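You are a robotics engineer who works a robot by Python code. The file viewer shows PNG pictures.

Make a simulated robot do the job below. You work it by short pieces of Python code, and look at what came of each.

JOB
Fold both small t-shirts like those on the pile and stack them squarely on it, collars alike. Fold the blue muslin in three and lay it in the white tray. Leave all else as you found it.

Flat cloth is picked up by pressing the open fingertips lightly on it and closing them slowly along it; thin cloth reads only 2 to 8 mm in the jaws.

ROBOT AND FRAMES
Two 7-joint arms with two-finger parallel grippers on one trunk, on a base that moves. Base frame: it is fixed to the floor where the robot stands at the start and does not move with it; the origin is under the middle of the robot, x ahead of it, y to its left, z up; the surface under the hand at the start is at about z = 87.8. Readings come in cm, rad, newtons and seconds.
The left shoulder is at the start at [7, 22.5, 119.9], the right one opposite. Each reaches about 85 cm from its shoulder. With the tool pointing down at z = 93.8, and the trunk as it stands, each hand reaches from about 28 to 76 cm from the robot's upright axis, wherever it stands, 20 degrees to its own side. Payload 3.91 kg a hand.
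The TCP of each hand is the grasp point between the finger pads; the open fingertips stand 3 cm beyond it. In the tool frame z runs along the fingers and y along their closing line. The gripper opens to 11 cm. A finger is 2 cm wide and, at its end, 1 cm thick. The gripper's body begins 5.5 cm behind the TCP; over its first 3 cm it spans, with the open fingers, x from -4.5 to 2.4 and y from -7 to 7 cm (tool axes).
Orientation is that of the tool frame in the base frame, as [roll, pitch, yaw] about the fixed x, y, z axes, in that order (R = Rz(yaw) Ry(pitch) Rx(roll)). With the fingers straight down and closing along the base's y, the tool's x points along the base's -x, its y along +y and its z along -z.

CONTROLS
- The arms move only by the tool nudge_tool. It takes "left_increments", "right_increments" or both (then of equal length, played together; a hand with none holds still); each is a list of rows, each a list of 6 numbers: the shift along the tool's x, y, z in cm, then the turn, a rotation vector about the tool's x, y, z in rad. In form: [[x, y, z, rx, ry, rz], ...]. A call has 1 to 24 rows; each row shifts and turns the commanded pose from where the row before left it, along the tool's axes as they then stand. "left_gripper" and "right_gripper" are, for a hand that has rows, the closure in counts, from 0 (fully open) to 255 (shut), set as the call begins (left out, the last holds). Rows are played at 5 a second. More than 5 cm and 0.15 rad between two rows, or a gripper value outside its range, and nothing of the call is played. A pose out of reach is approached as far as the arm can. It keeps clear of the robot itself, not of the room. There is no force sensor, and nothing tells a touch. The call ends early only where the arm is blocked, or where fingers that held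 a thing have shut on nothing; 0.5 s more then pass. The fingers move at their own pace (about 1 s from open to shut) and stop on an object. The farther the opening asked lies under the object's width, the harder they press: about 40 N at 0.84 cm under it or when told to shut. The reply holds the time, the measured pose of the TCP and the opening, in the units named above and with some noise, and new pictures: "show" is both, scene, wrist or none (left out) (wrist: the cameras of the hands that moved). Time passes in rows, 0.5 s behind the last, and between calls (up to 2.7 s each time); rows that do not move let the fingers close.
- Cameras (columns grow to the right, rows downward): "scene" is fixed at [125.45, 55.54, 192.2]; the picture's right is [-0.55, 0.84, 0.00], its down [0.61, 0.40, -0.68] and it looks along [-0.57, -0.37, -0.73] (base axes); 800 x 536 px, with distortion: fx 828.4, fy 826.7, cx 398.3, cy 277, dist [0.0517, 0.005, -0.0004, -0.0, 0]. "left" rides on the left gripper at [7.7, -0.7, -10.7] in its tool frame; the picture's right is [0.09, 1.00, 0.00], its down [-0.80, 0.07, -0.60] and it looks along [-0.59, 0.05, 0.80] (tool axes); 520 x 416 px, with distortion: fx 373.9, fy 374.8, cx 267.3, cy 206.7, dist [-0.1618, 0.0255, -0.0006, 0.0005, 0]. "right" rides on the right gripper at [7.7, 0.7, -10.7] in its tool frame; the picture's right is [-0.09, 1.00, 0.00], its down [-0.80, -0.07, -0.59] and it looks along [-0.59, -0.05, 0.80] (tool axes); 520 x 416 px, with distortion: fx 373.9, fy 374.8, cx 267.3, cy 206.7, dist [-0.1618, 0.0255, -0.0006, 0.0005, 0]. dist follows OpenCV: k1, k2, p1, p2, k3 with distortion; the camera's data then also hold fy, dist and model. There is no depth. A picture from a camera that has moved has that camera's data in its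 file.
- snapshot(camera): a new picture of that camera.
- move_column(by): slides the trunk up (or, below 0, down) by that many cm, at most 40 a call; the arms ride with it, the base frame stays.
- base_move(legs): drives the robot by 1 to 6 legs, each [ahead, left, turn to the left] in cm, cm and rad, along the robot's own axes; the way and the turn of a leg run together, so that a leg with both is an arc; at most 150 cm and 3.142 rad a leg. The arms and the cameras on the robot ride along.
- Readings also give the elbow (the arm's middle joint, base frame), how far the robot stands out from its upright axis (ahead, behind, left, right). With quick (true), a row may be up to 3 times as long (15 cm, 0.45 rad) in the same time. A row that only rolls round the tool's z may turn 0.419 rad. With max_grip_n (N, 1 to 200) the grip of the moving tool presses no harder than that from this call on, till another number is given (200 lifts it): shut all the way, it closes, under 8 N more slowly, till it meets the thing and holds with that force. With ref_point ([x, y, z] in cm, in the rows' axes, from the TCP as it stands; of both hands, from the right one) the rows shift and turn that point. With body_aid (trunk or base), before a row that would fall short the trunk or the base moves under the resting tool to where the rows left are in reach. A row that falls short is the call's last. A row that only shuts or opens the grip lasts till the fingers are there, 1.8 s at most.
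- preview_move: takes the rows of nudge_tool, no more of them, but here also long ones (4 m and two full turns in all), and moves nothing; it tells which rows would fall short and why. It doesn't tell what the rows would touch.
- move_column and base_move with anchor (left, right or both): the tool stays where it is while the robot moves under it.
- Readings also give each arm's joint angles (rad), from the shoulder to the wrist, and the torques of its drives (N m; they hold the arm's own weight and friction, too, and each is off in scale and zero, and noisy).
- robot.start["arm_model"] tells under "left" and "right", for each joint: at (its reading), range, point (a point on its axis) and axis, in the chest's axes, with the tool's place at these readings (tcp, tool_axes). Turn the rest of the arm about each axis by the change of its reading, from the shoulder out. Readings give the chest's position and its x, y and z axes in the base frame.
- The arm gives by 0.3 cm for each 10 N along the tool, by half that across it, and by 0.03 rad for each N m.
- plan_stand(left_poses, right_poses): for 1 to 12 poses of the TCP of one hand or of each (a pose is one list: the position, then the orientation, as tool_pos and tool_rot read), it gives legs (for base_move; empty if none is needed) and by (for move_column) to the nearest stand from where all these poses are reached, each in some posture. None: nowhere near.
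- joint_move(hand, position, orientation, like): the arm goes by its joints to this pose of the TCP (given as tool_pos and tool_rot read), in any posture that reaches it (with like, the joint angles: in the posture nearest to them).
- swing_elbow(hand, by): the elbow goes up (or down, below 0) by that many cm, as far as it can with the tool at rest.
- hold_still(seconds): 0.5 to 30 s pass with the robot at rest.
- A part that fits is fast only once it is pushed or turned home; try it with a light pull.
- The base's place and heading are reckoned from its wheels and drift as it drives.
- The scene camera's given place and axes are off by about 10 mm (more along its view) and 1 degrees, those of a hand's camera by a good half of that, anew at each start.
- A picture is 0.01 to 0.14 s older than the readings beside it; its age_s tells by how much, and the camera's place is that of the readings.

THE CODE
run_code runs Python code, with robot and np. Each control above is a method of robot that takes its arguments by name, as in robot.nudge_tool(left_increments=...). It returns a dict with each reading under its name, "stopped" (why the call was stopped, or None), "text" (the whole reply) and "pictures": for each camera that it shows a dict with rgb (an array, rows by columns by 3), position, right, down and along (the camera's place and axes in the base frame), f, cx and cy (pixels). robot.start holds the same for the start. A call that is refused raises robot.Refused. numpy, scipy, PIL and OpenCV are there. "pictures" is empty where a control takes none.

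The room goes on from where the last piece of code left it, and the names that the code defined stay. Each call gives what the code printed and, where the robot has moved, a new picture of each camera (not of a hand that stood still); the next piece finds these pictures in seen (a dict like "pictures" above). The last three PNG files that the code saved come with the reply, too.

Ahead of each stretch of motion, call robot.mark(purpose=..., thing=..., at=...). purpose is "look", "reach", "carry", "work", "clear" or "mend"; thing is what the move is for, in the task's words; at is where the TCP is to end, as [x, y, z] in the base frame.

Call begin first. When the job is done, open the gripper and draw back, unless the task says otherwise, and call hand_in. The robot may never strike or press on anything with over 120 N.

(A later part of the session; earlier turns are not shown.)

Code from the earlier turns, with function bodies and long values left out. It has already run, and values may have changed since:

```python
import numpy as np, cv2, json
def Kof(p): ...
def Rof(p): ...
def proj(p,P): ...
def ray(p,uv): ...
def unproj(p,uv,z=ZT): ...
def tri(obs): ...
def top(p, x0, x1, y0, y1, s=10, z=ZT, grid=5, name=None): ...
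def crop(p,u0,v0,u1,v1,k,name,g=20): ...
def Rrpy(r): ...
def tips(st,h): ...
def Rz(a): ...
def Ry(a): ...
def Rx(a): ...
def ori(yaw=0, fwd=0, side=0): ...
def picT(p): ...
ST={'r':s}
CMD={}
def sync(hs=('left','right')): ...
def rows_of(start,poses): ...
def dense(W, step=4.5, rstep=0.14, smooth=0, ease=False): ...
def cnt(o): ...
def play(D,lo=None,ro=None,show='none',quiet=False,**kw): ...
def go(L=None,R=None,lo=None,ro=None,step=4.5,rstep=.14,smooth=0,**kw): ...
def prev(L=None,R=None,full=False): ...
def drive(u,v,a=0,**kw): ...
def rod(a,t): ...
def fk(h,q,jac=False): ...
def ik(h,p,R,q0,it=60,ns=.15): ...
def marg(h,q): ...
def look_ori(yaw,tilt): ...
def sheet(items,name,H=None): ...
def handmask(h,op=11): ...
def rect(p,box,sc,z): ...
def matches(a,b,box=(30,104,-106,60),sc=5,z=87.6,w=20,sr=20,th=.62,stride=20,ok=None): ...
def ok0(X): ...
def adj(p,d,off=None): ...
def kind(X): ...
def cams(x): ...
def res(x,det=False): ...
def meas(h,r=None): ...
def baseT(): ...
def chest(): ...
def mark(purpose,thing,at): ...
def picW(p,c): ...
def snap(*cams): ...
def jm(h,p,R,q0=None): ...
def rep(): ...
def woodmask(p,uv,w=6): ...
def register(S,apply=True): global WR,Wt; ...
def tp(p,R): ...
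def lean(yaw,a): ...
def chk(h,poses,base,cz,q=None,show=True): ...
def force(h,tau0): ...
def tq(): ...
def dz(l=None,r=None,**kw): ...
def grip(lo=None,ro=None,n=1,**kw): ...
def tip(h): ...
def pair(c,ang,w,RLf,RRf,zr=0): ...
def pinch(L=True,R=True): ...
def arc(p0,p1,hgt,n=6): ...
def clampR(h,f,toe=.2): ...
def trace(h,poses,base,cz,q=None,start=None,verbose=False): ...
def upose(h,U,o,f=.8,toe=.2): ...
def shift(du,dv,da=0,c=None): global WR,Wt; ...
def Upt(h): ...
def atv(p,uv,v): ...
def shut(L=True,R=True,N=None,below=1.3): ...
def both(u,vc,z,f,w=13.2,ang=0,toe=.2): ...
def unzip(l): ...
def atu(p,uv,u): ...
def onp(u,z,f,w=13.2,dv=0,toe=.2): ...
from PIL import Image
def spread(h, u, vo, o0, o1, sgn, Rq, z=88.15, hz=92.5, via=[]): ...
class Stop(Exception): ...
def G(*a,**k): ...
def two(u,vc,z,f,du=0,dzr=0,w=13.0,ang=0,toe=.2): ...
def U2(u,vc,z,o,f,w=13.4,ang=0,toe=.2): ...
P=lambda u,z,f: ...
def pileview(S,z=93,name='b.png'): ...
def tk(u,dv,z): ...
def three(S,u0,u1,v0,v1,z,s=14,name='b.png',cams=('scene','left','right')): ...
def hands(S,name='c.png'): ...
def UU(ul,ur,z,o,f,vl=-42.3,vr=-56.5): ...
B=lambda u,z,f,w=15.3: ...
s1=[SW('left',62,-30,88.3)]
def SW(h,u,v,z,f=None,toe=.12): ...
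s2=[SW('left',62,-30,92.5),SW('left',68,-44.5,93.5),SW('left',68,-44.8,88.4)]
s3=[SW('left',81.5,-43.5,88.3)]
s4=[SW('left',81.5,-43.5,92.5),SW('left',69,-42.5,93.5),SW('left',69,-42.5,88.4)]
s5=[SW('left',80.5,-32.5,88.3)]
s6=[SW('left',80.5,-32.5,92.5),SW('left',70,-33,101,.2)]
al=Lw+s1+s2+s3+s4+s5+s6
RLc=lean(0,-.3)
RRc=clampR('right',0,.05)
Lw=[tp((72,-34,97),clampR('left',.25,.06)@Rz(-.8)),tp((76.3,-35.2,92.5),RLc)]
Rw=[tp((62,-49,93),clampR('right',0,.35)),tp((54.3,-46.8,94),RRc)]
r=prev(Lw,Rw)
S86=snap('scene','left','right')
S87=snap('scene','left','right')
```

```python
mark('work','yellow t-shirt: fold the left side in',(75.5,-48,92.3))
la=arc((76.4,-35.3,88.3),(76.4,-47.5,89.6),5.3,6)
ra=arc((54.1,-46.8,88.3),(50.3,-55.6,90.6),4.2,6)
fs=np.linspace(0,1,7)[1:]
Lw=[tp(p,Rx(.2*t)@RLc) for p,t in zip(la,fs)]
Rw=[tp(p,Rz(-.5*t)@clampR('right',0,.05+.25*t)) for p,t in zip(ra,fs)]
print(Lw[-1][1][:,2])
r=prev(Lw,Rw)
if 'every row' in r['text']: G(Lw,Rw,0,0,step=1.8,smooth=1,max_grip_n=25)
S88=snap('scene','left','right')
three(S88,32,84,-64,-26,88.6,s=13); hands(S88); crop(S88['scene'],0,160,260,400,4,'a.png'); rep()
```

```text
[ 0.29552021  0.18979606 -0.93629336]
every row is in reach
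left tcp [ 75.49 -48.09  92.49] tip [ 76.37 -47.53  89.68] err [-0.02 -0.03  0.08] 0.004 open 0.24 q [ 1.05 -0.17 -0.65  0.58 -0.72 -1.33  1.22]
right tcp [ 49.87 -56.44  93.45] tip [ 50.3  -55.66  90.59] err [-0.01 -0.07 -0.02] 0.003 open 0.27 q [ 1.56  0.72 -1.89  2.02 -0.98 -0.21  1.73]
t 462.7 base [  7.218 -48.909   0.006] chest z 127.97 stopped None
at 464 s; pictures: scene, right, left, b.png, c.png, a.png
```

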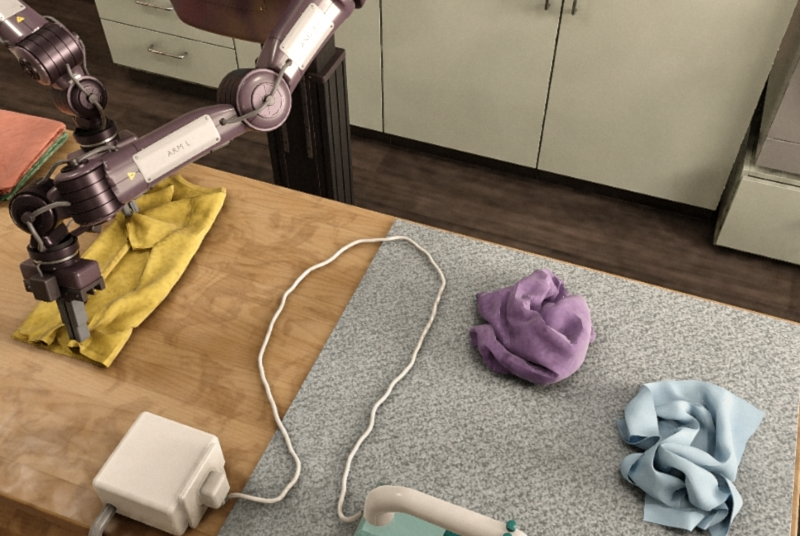

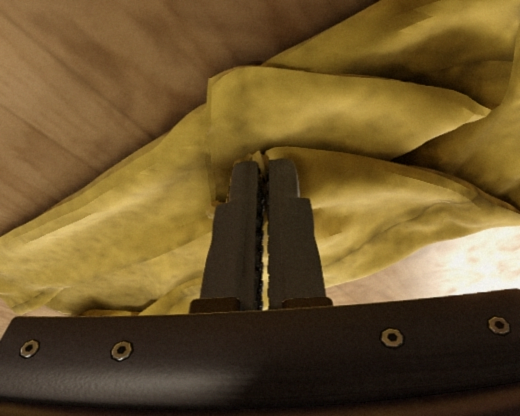

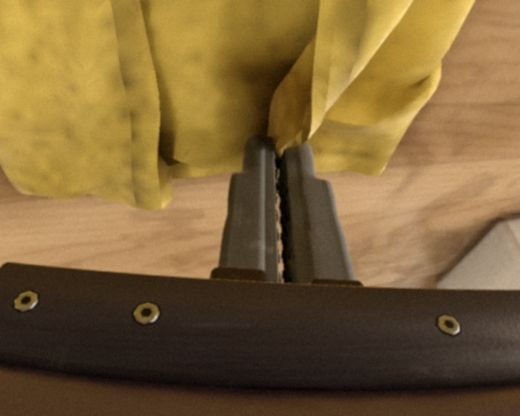

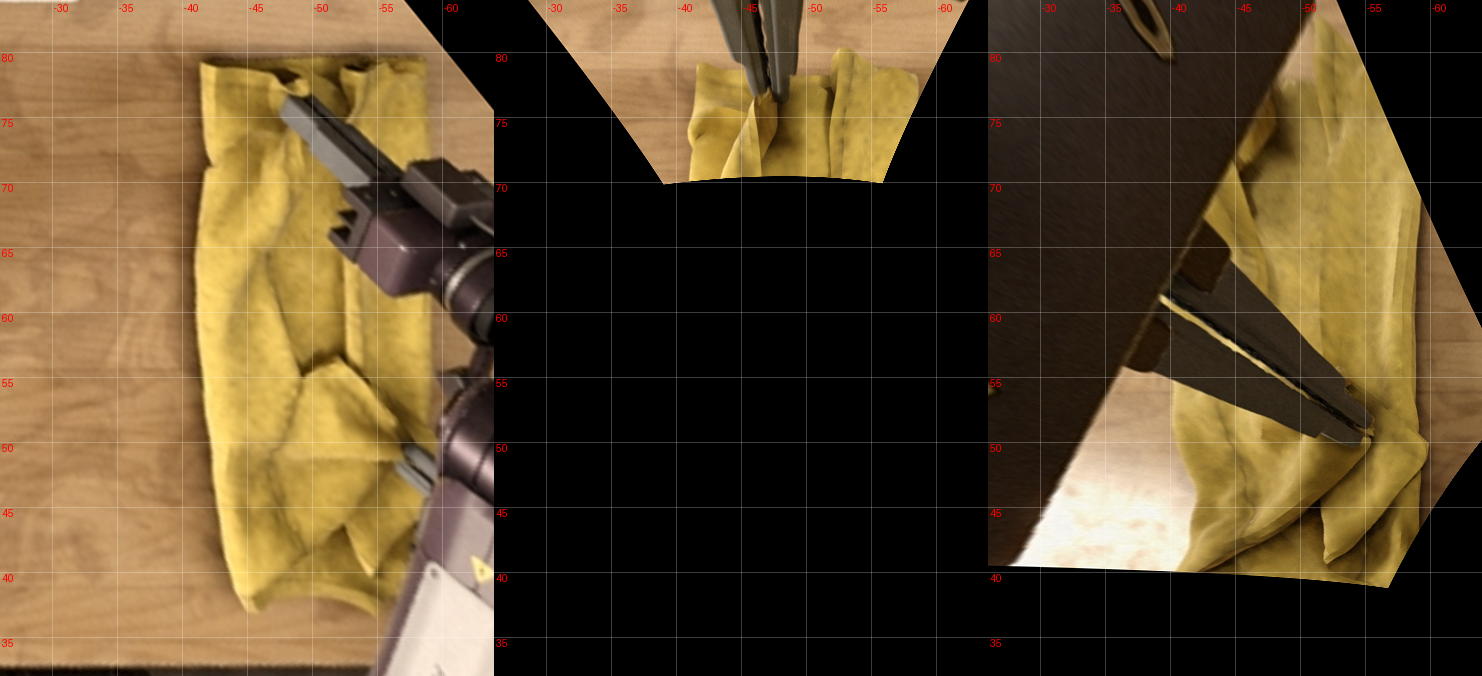

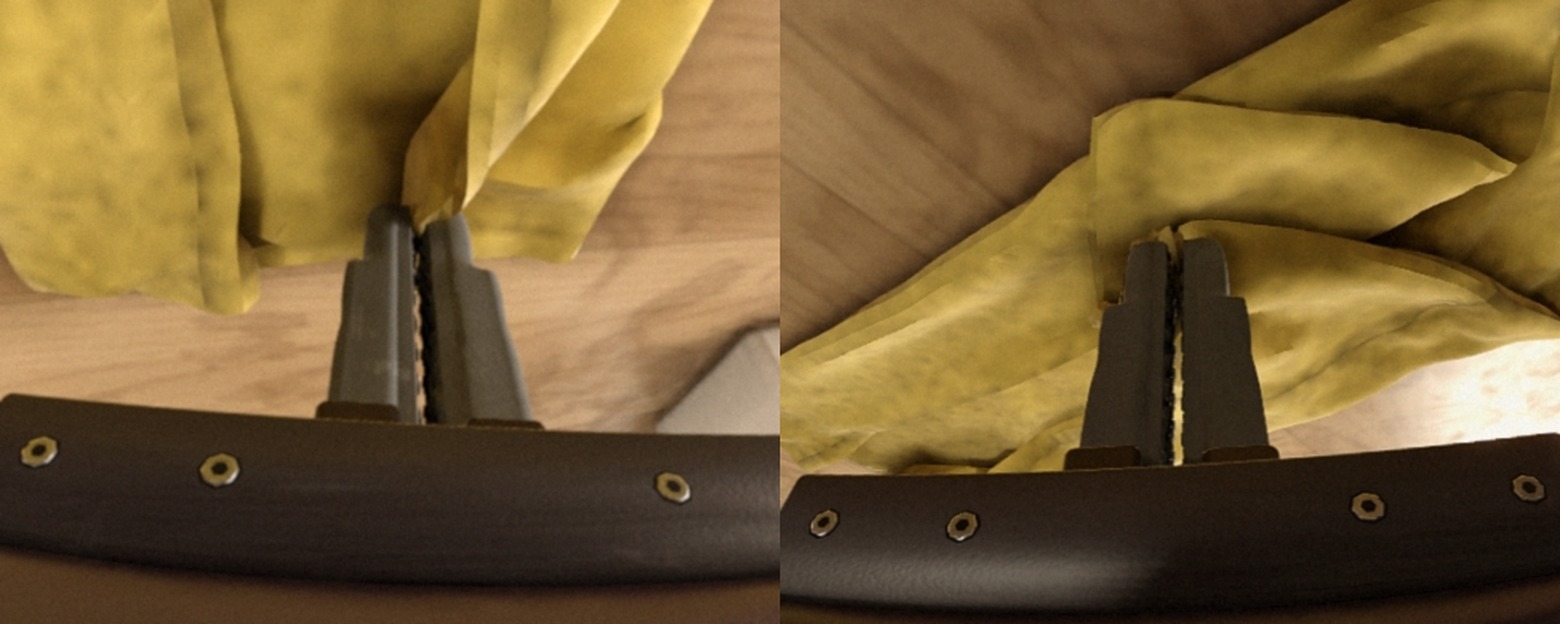

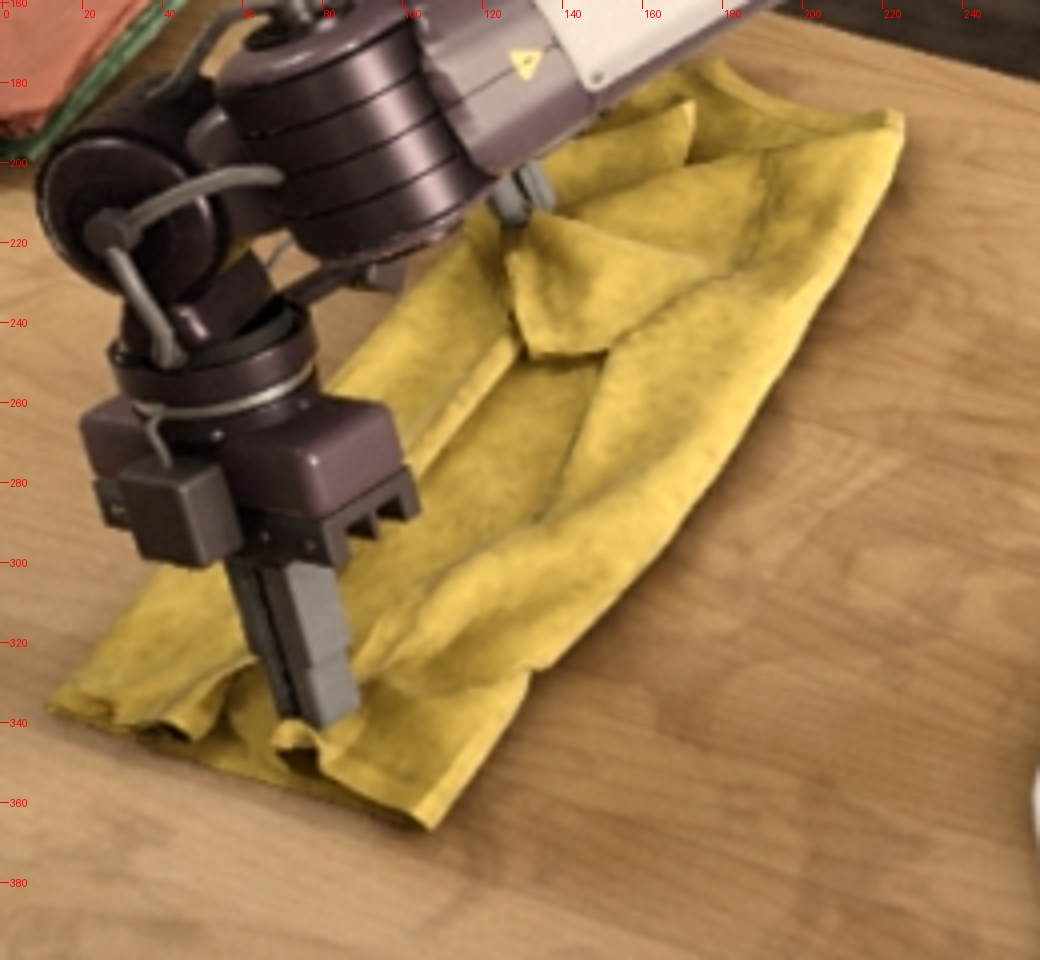

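```python
print(ST['r']['left_elbow'] if 'left_elbow' in ST['r'] else [k for k in ST['r']])
RL2=Rx(.1)@RLc; RR2=Rz(-.5)@clampR('right',0,.2)
p1=([tp((76.8,-49.4,89.0),RL2)],[tp((49.8,-56.2,89.5),RR2)])
p2=([tp((76.8,-52.4,88.85),RLc)],[tp((52.2,-57.5,89.3),RR2)])
p3=([tp((76.5,-52,93),RLc),tp((70,-44,100),clampR('left',.2,.1)@Rz(-.8))],[tp((52.2,-57.5,94),RR2),tp((54,-58,102),clampR('right',0,.2))])
r=prev(p1[0]+p2[0]+p3[0],p1[1]+p2[1]+p3[1])
if 'every row' in r['text']:
    G(*p1,step=1.2)
    grip(2.3,2.3,n=2,quiet=True,max_grip_n=200)
    G(*p2,step=1.2); G(*p3,step=3.5,smooth=1)
S89=snap('scene','left','right')
three(S89,32,84,-64,-34,88.6,s=15); hands(S89); crop(S89['scene'],0,160,260,400,4,'a.png'); rep()
```

```text
[46.3, -22.1, 114.8]
every row is in reach
!! None ["left hand out of reach, approached as far as the arm can: row 6 (row 6: the arm would meet the robot's body; short by 1.0 cm and 0.052 rad)", "left joints allow a turn about the tool's z of: [0.0, 0.0]", "right joints allow a turn about the tool's z of: [1.745, -4.538]", 'trunk travel left (down, up): [-77.5, 16.5]']
left tcp [ 70.89 -45.76 101.19] tip [ 71.58 -46.01  98.28] err [ 1.48 -2.06 -1.74] 0.195 open 2.24 q [ 0.9  -0.3   0.16  0.95 -1.47 -1.82  0.95]
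right tcp [ 53.57 -58.57 103.57] tip [ 53.62 -57.97 100.63] err [-0.43  0.02 -1.37] 0.091 open 2.24 q [ 1.81  0.68 -1.81  1.9  -1.23  0.19  1.33]
t 470.8 base [  7.221 -48.899   0.006] chest z 128.0 stopped None
Traceback (most recent call last):
  File "code137", line 10, in <module>
    G(*p2,step=1.2); G(*p3,step=3.5,smooth=1)
                     ~^^^^^^^^^^^^^^^^^^^^^^^
  File "code93", line 4, in G
    if not go(*a,**k): raise Stop('move ended early')
                       ^^^^^^^^^^^^^^^^^^^^^^^^^^^^^^
Stop: move ended early
at 471 s; pictures: scene, right, left
```

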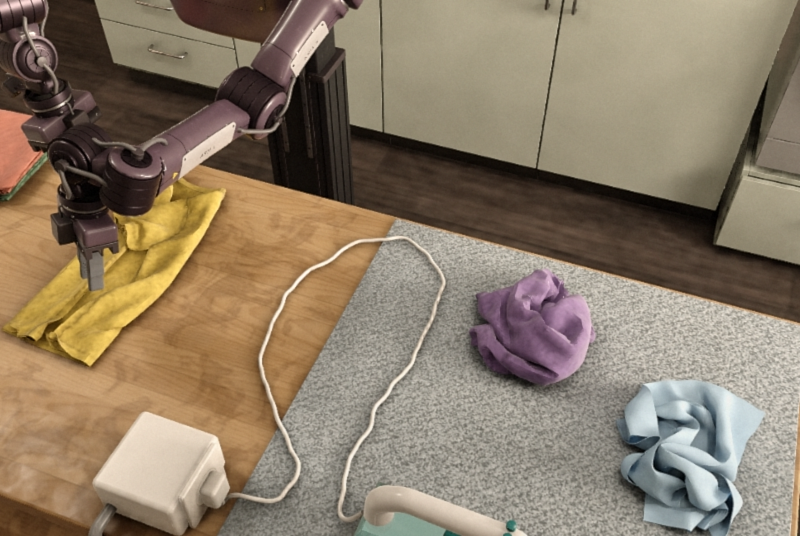

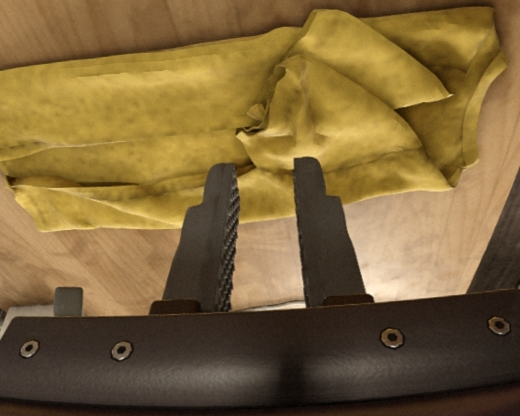

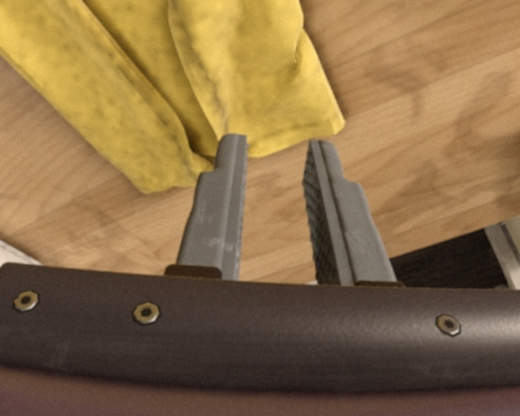

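```python
mark('clear','yellow t-shirt',(66,-38,103))
p,R_=tp((66,-39,100),clampR('left',.15,.2))
jm('left',p,R_,q0=[1.9,.5,-2.0,1.4,-1.08,.26,.9])
S89=snap('scene','left','right')
three(S89,32,84,-64,-34,88.6,s=15); hands(S89); crop(S89['scene'],0,160,260,400,4,'a.png')
```

```text
left tcp [ 65.6  -38.44 102.94] tip [ 66.03 -39.04 100.03] err [ 0.04 -0.03  0.03] 0.006 open 2.24 q [ 1.8   0.52 -1.89  1.47 -1.13  0.21  0.98]
right tcp [ 53.48 -58.49 103.55] tip [ 53.53 -57.88 100.61] err [-0.09  0.08 -0.02] 0.0 open 2.24 q [ 1.81  0.68 -1.8   1.9  -1.23  0.19  1.33]
t 475.4 base [  7.218 -48.909   0.006] chest z 127.98 stopped None
at 475 s; pictures: scene, left, b.png, c.png, a.png
```

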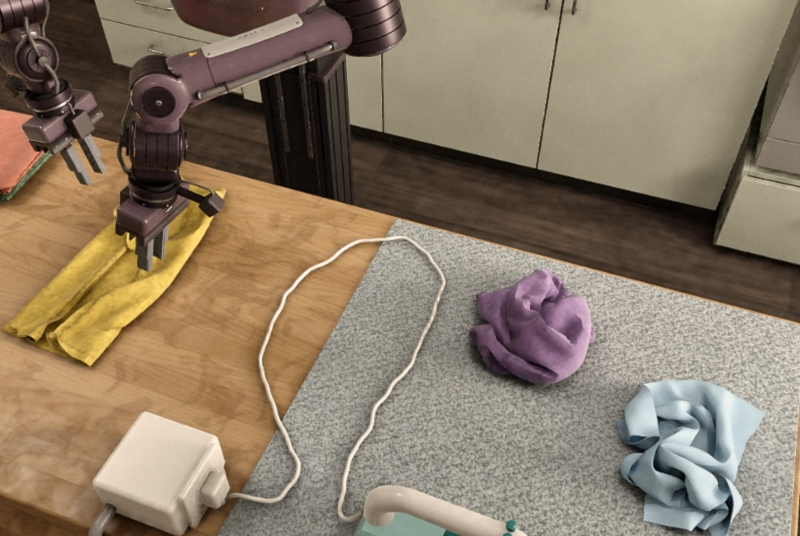

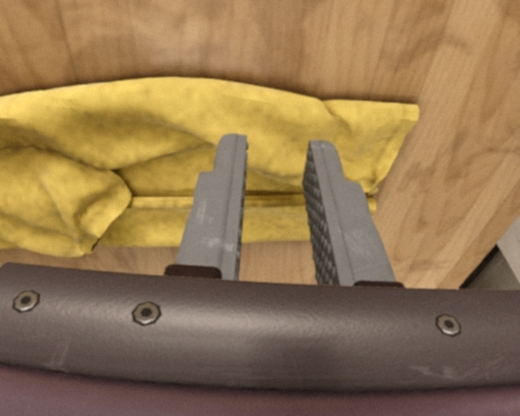

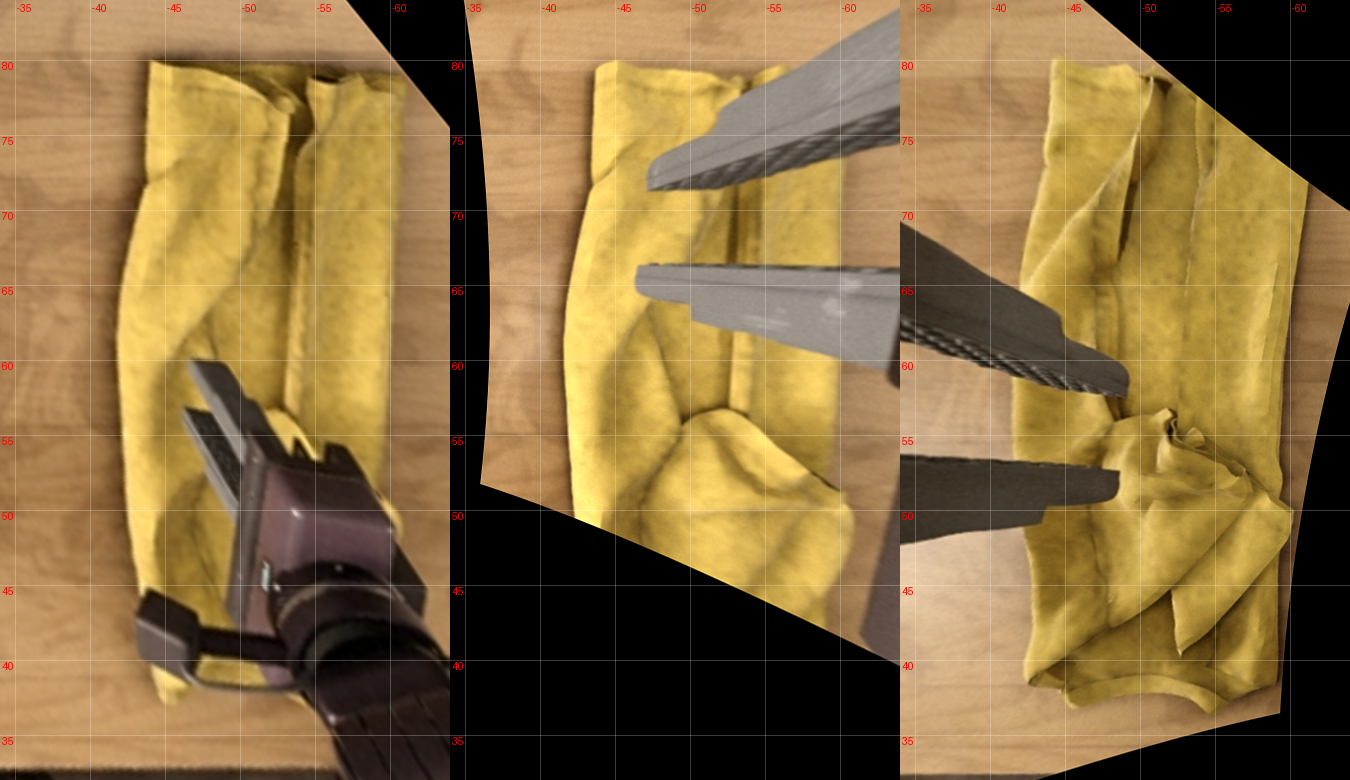

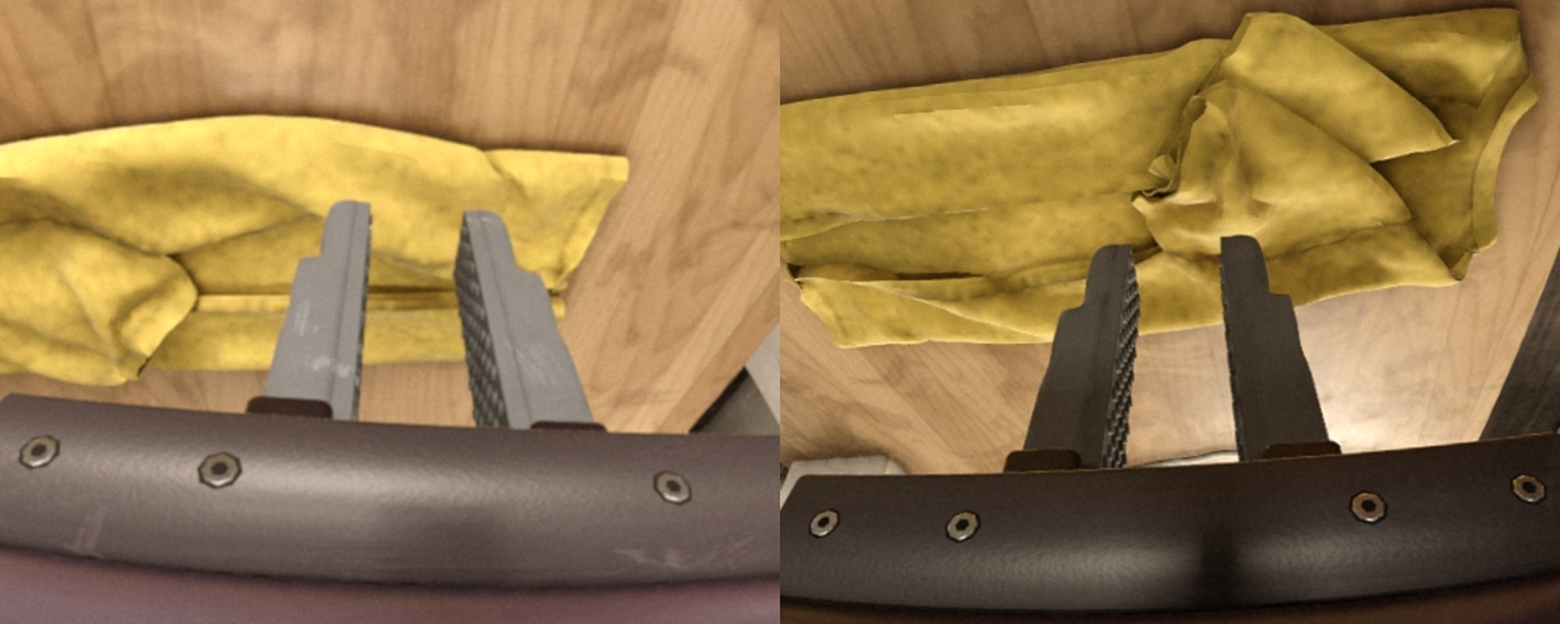

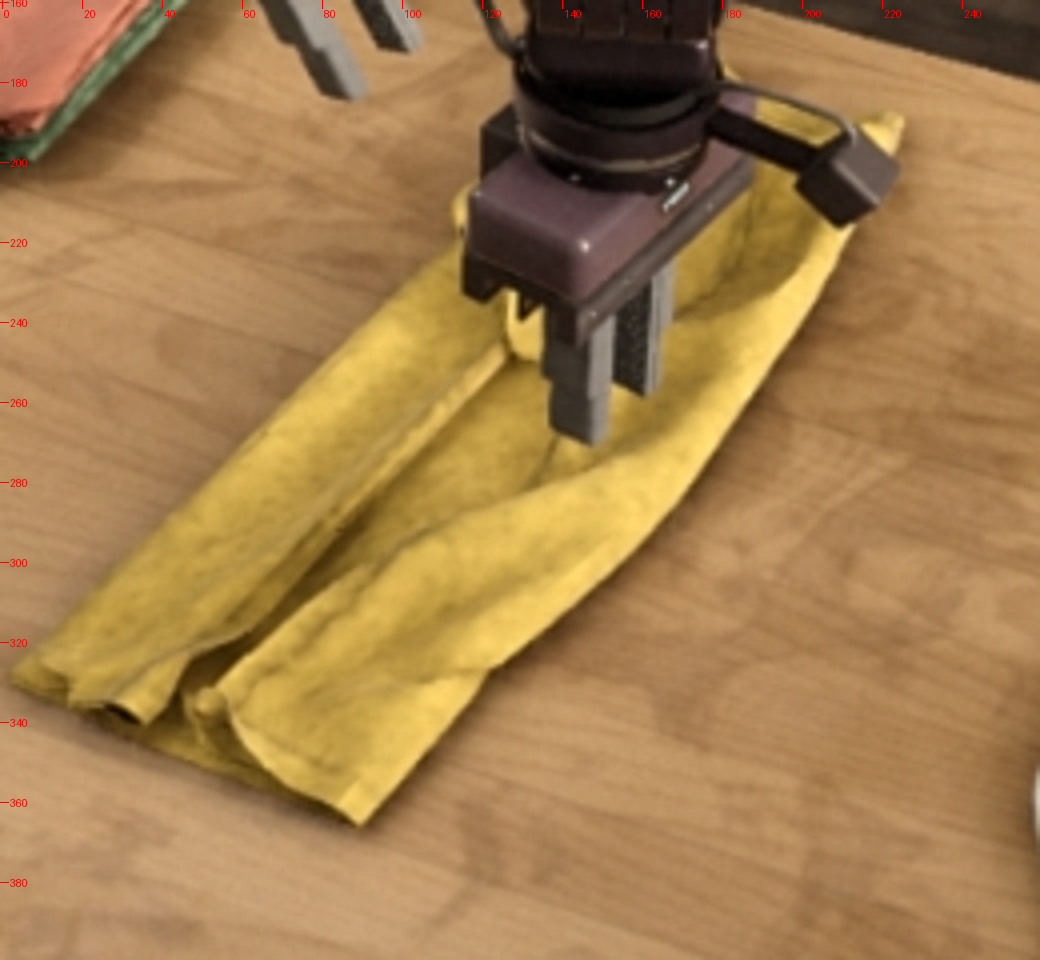

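```python
mark('work','yellow t-shirt: draw in the left flap',(62,-52,92))
RLv=lean(0,-.03)
Lw=[tp((63,-43,97),clampR('left',.1,.1)@Rz(-.8)),tp((62.5,-47.7,93),RLv)]
Rw=[tp((46,-59,101),clampR('right',0,.25)),tp((41,-57.5,98),clampR('right',0,.25))]
r=prev(Lw,Rw)
if 'every row' in r['text']: G(Lw,Rw,3.2,2.0,step=3.5)
S90=snap('scene','left','right')
three(S90,50,84,-64,-34,88.6,s=15); hands(S90); rep()
```

```text
every row is in reach
left tcp [ 62.44 -47.71  95.98] tip [ 62.53 -47.71  92.98] err [ 0.03 -0.01 -0.02] 0.003 open 3.16 q [ 1.64  0.1  -1.9   1.18 -1.29  0.15  2.67]
right tcp [ 41.   -58.27 100.85] tip [ 41.   -57.54  97.94] err [ 0.   -0.03 -0.06] 0.006 open 1.97 q [ 1.75  0.84 -1.82  2.34 -1.16  0.02  1.48]
t 479.0 base [  7.218 -48.909   0.006] chest z 128.14 stopped None
at 479 s; pictures: scene, right, left, _right.png, b.png, c.png
```

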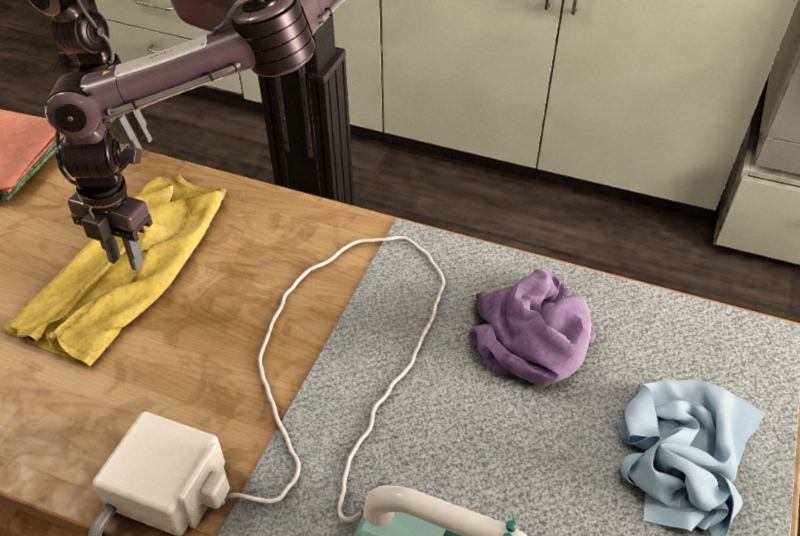

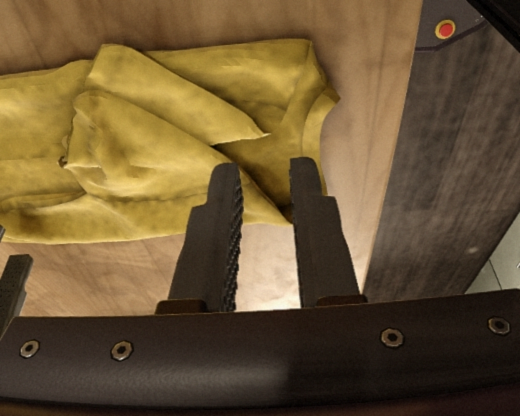

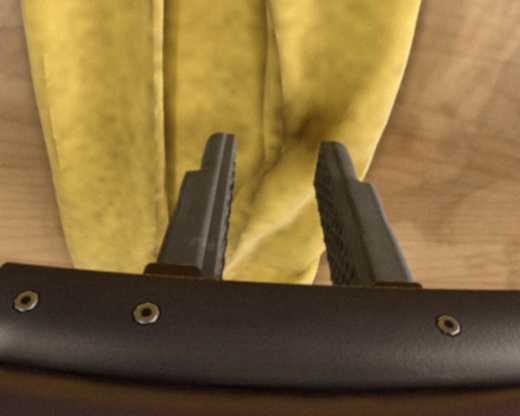

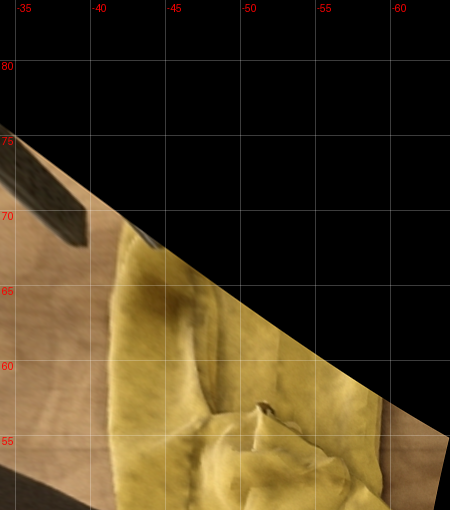

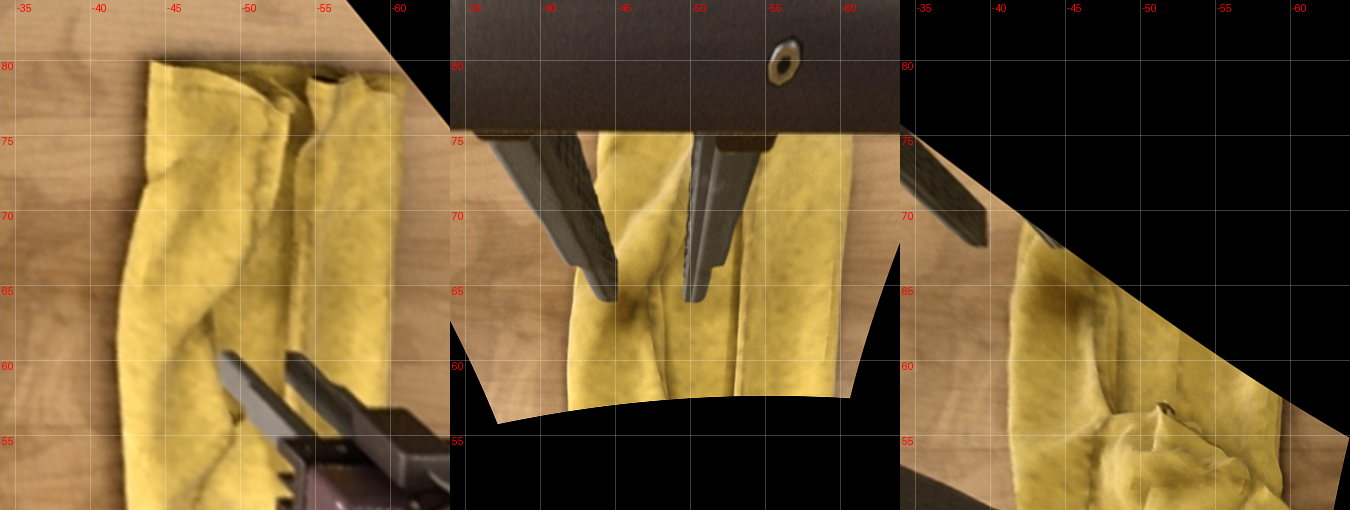

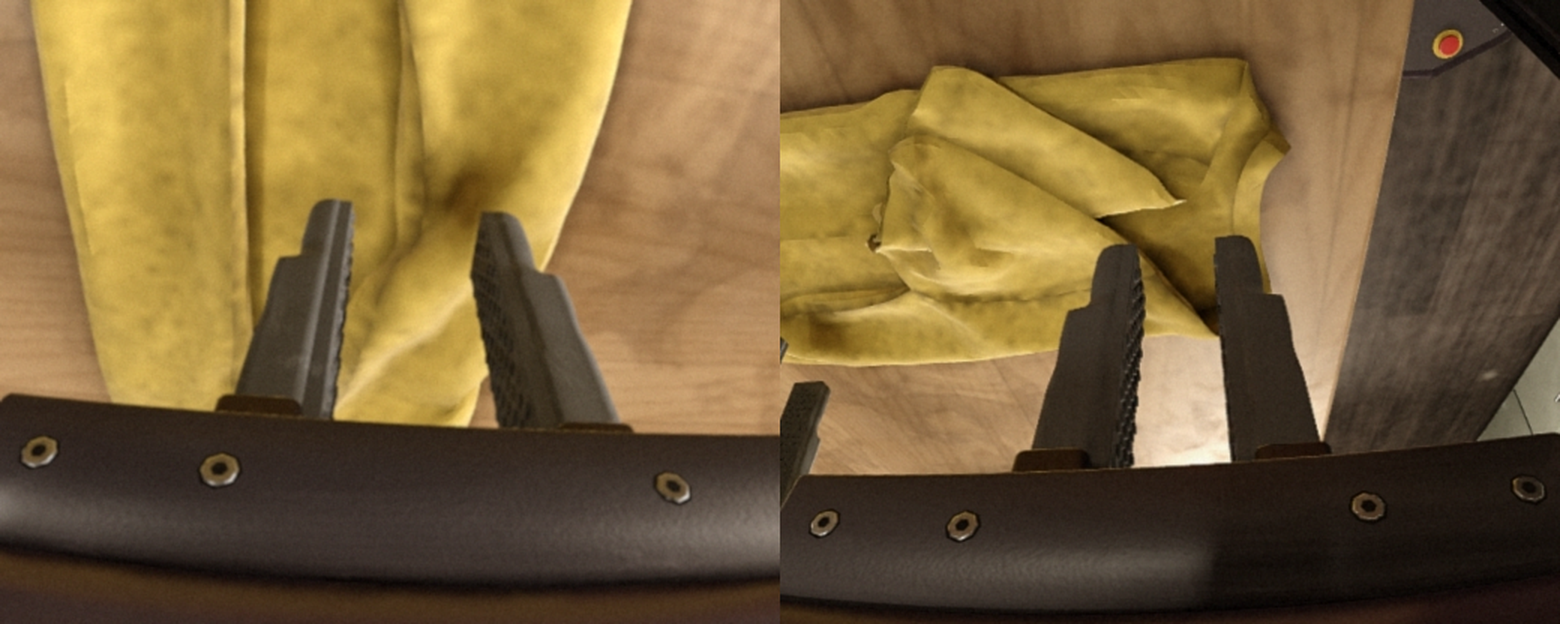

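```python
G(L=[tp((62.5,-47.4,88.25),RLv)],step=2.2)
shut(R=False,N=7,below=.8)
o=ST['r']['left_opening']
if .15<o<.8:
    G(L=[tp((62.5,-48,90.6),RLv),tp((62.5,-50,91.2),RLv),tp((62.5,-51.6,90.2),RLv),tp((62.5,-51.8,89.3),RLv)],lo=0,step=1.4,max_grip_n=20)
    S91=snap('scene','left')
    three(S91,44,84,-64,-34,88.6,s=18,cams=('scene','left')); Image.fromarray(S91['left']['rgb']).resize((1040,832),Image.LANCZOS).save('c.png'); crop(S91['scene'],0,160,260,400,4,'a.png')
```

```text
left tcp [ 62.38 -47.35  91.3 ] tip [ 62.47 -47.35  88.3 ] err [-0.03  0.05  0.05] 0.002 open 0.27 q [ 1.55  0.08 -1.93  1.12 -1.22  0.11  2.64]
right tcp [ 40.99 -58.28 100.85] tip [ 40.99 -57.55  97.94] err [-0.01 -0.03 -0.06] 0.006 open 1.97 q [ 1.75  0.84 -1.82  2.34 -1.16  0.02  1.48]
t 482.7 base [  7.218 -48.909   0.006] chest z 128.14 stopped None
at 484 s; pictures: scene, left, b.png, c.png, a.png
```

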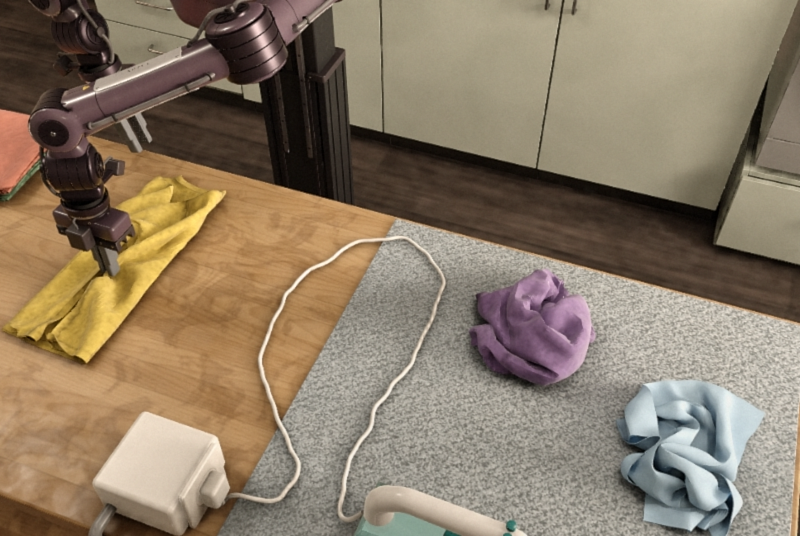

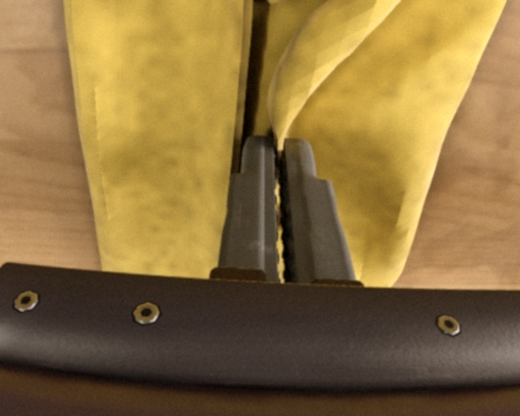

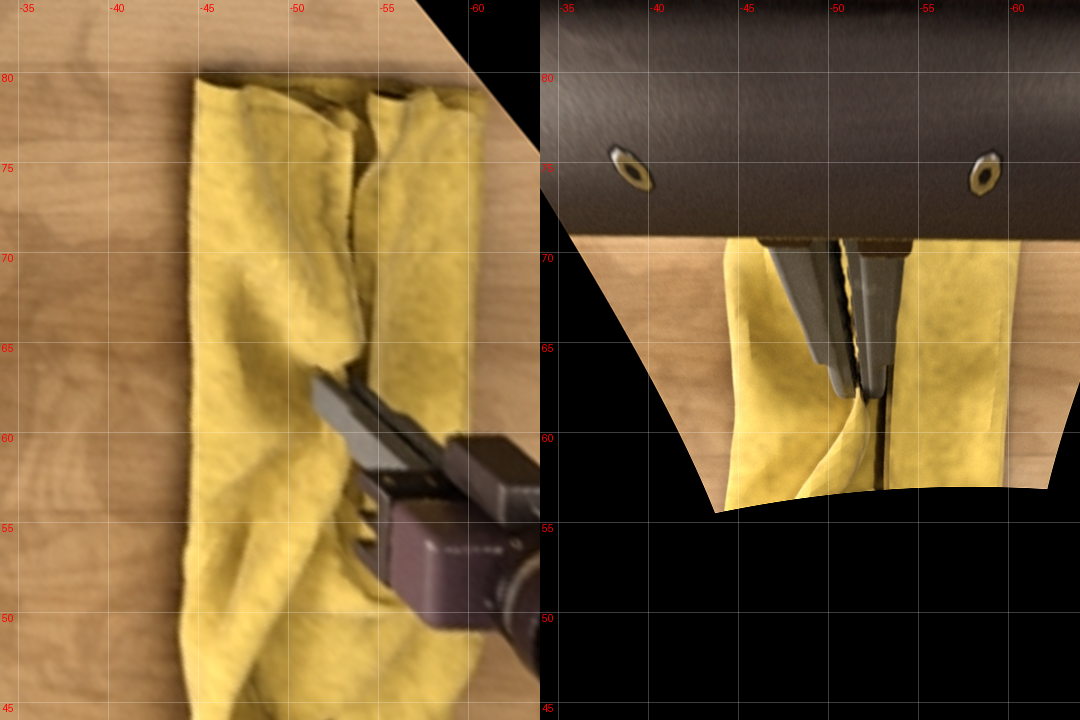

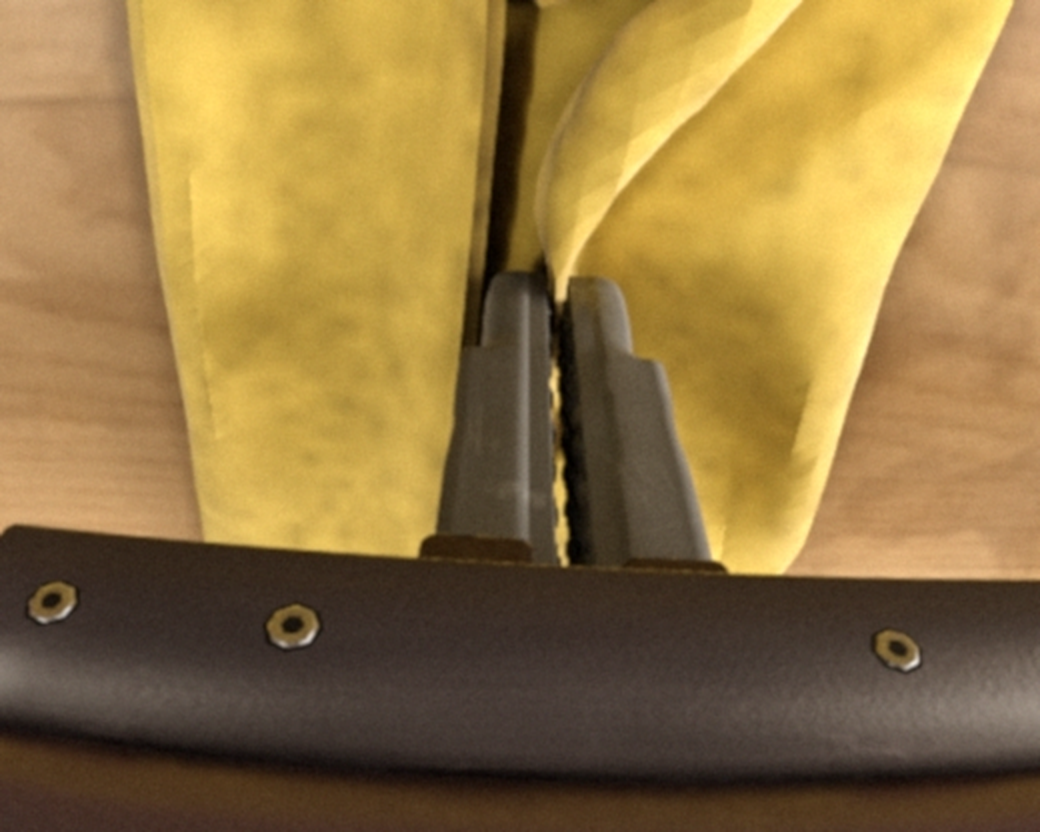

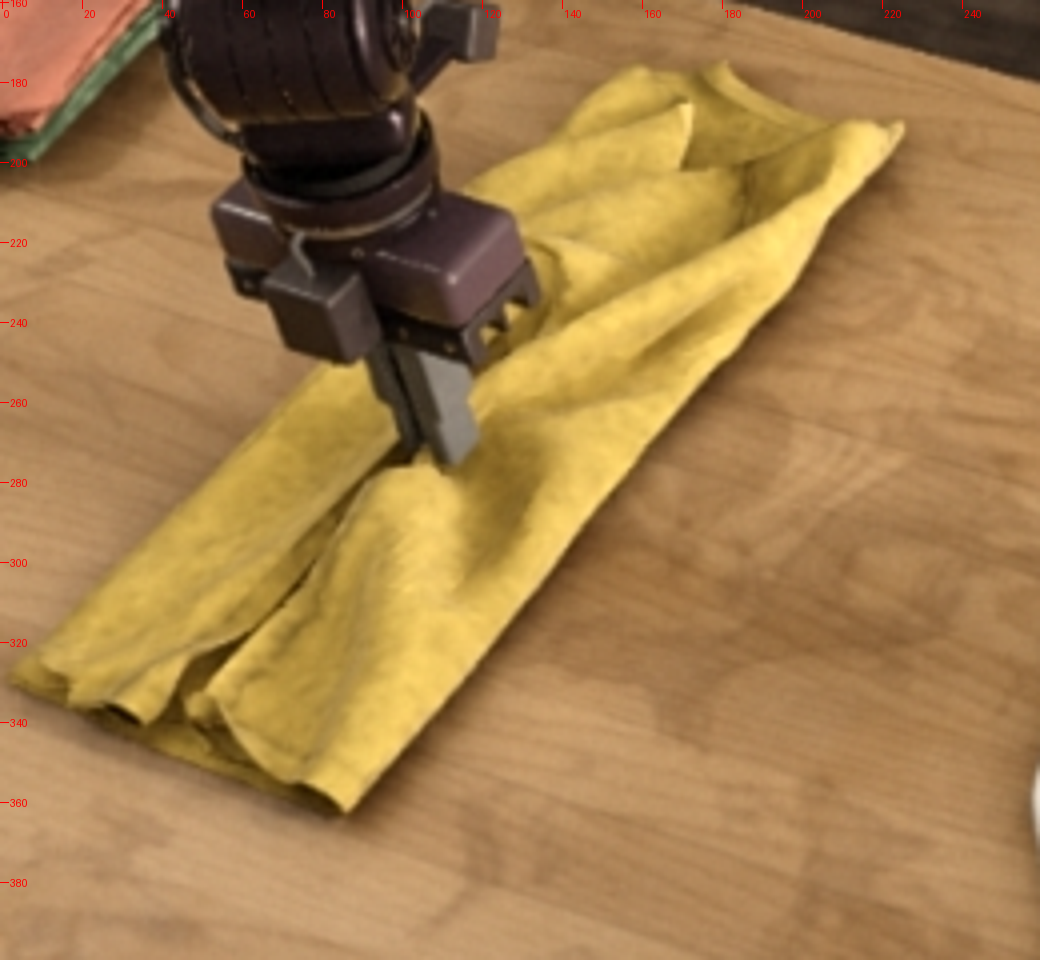

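```python
grip(2.6,None,n=2,quiet=True,max_grip_n=200)
G(L=[tp((62.5,-55,89.15),RLv)],step=1.3)
mark('work','yellow t-shirt: draw the strip nearer',(36,-45,92))
Lw=[tp((62,-54.5,93.5),RLv),tp((52,-46,98),clampR('left',0,.1)@Rz(-.8)),tp((41,-45.3,95),clampR('left',0,.2))]
Rw=[CMD['right'],CMD['right'],tp((41,-57.3,95),clampR('right',0,.2))]
r=prev(Lw,Rw)
if 'every row' in r['text']: G(Lw,Rw,2,2,step=3.5,smooth=1)
S92=snap('scene','left','right')
three(S92,30,84,-64,-36,88.6,s=15); hands(S92); crop(S92['scene'],0,160,260,400,4,'a.png'); rep()
```

```text
every row is in reach
left tcp [ 40.98 -44.74  97.93] tip [ 40.98 -45.34  94.99] err [-0.02 -0.04 -0.01] 0.001 open 1.97 q [ 1.83  0.53 -1.99  2.23 -1.01 -0.01  1.65]
right tcp [ 41.04 -57.92  97.88] tip [ 41.03 -57.32  94.94] err [ 0.04 -0.02 -0.06] 0.002 open 1.97 q [ 1.69  0.77 -1.86  2.28 -1.16 -0.05  1.48]
t 490.0 base [  7.218 -48.909   0.006] chest z 127.89 stopped None
at 490 s; pictures: scene, right, left, b.png, c.png, a.png
```

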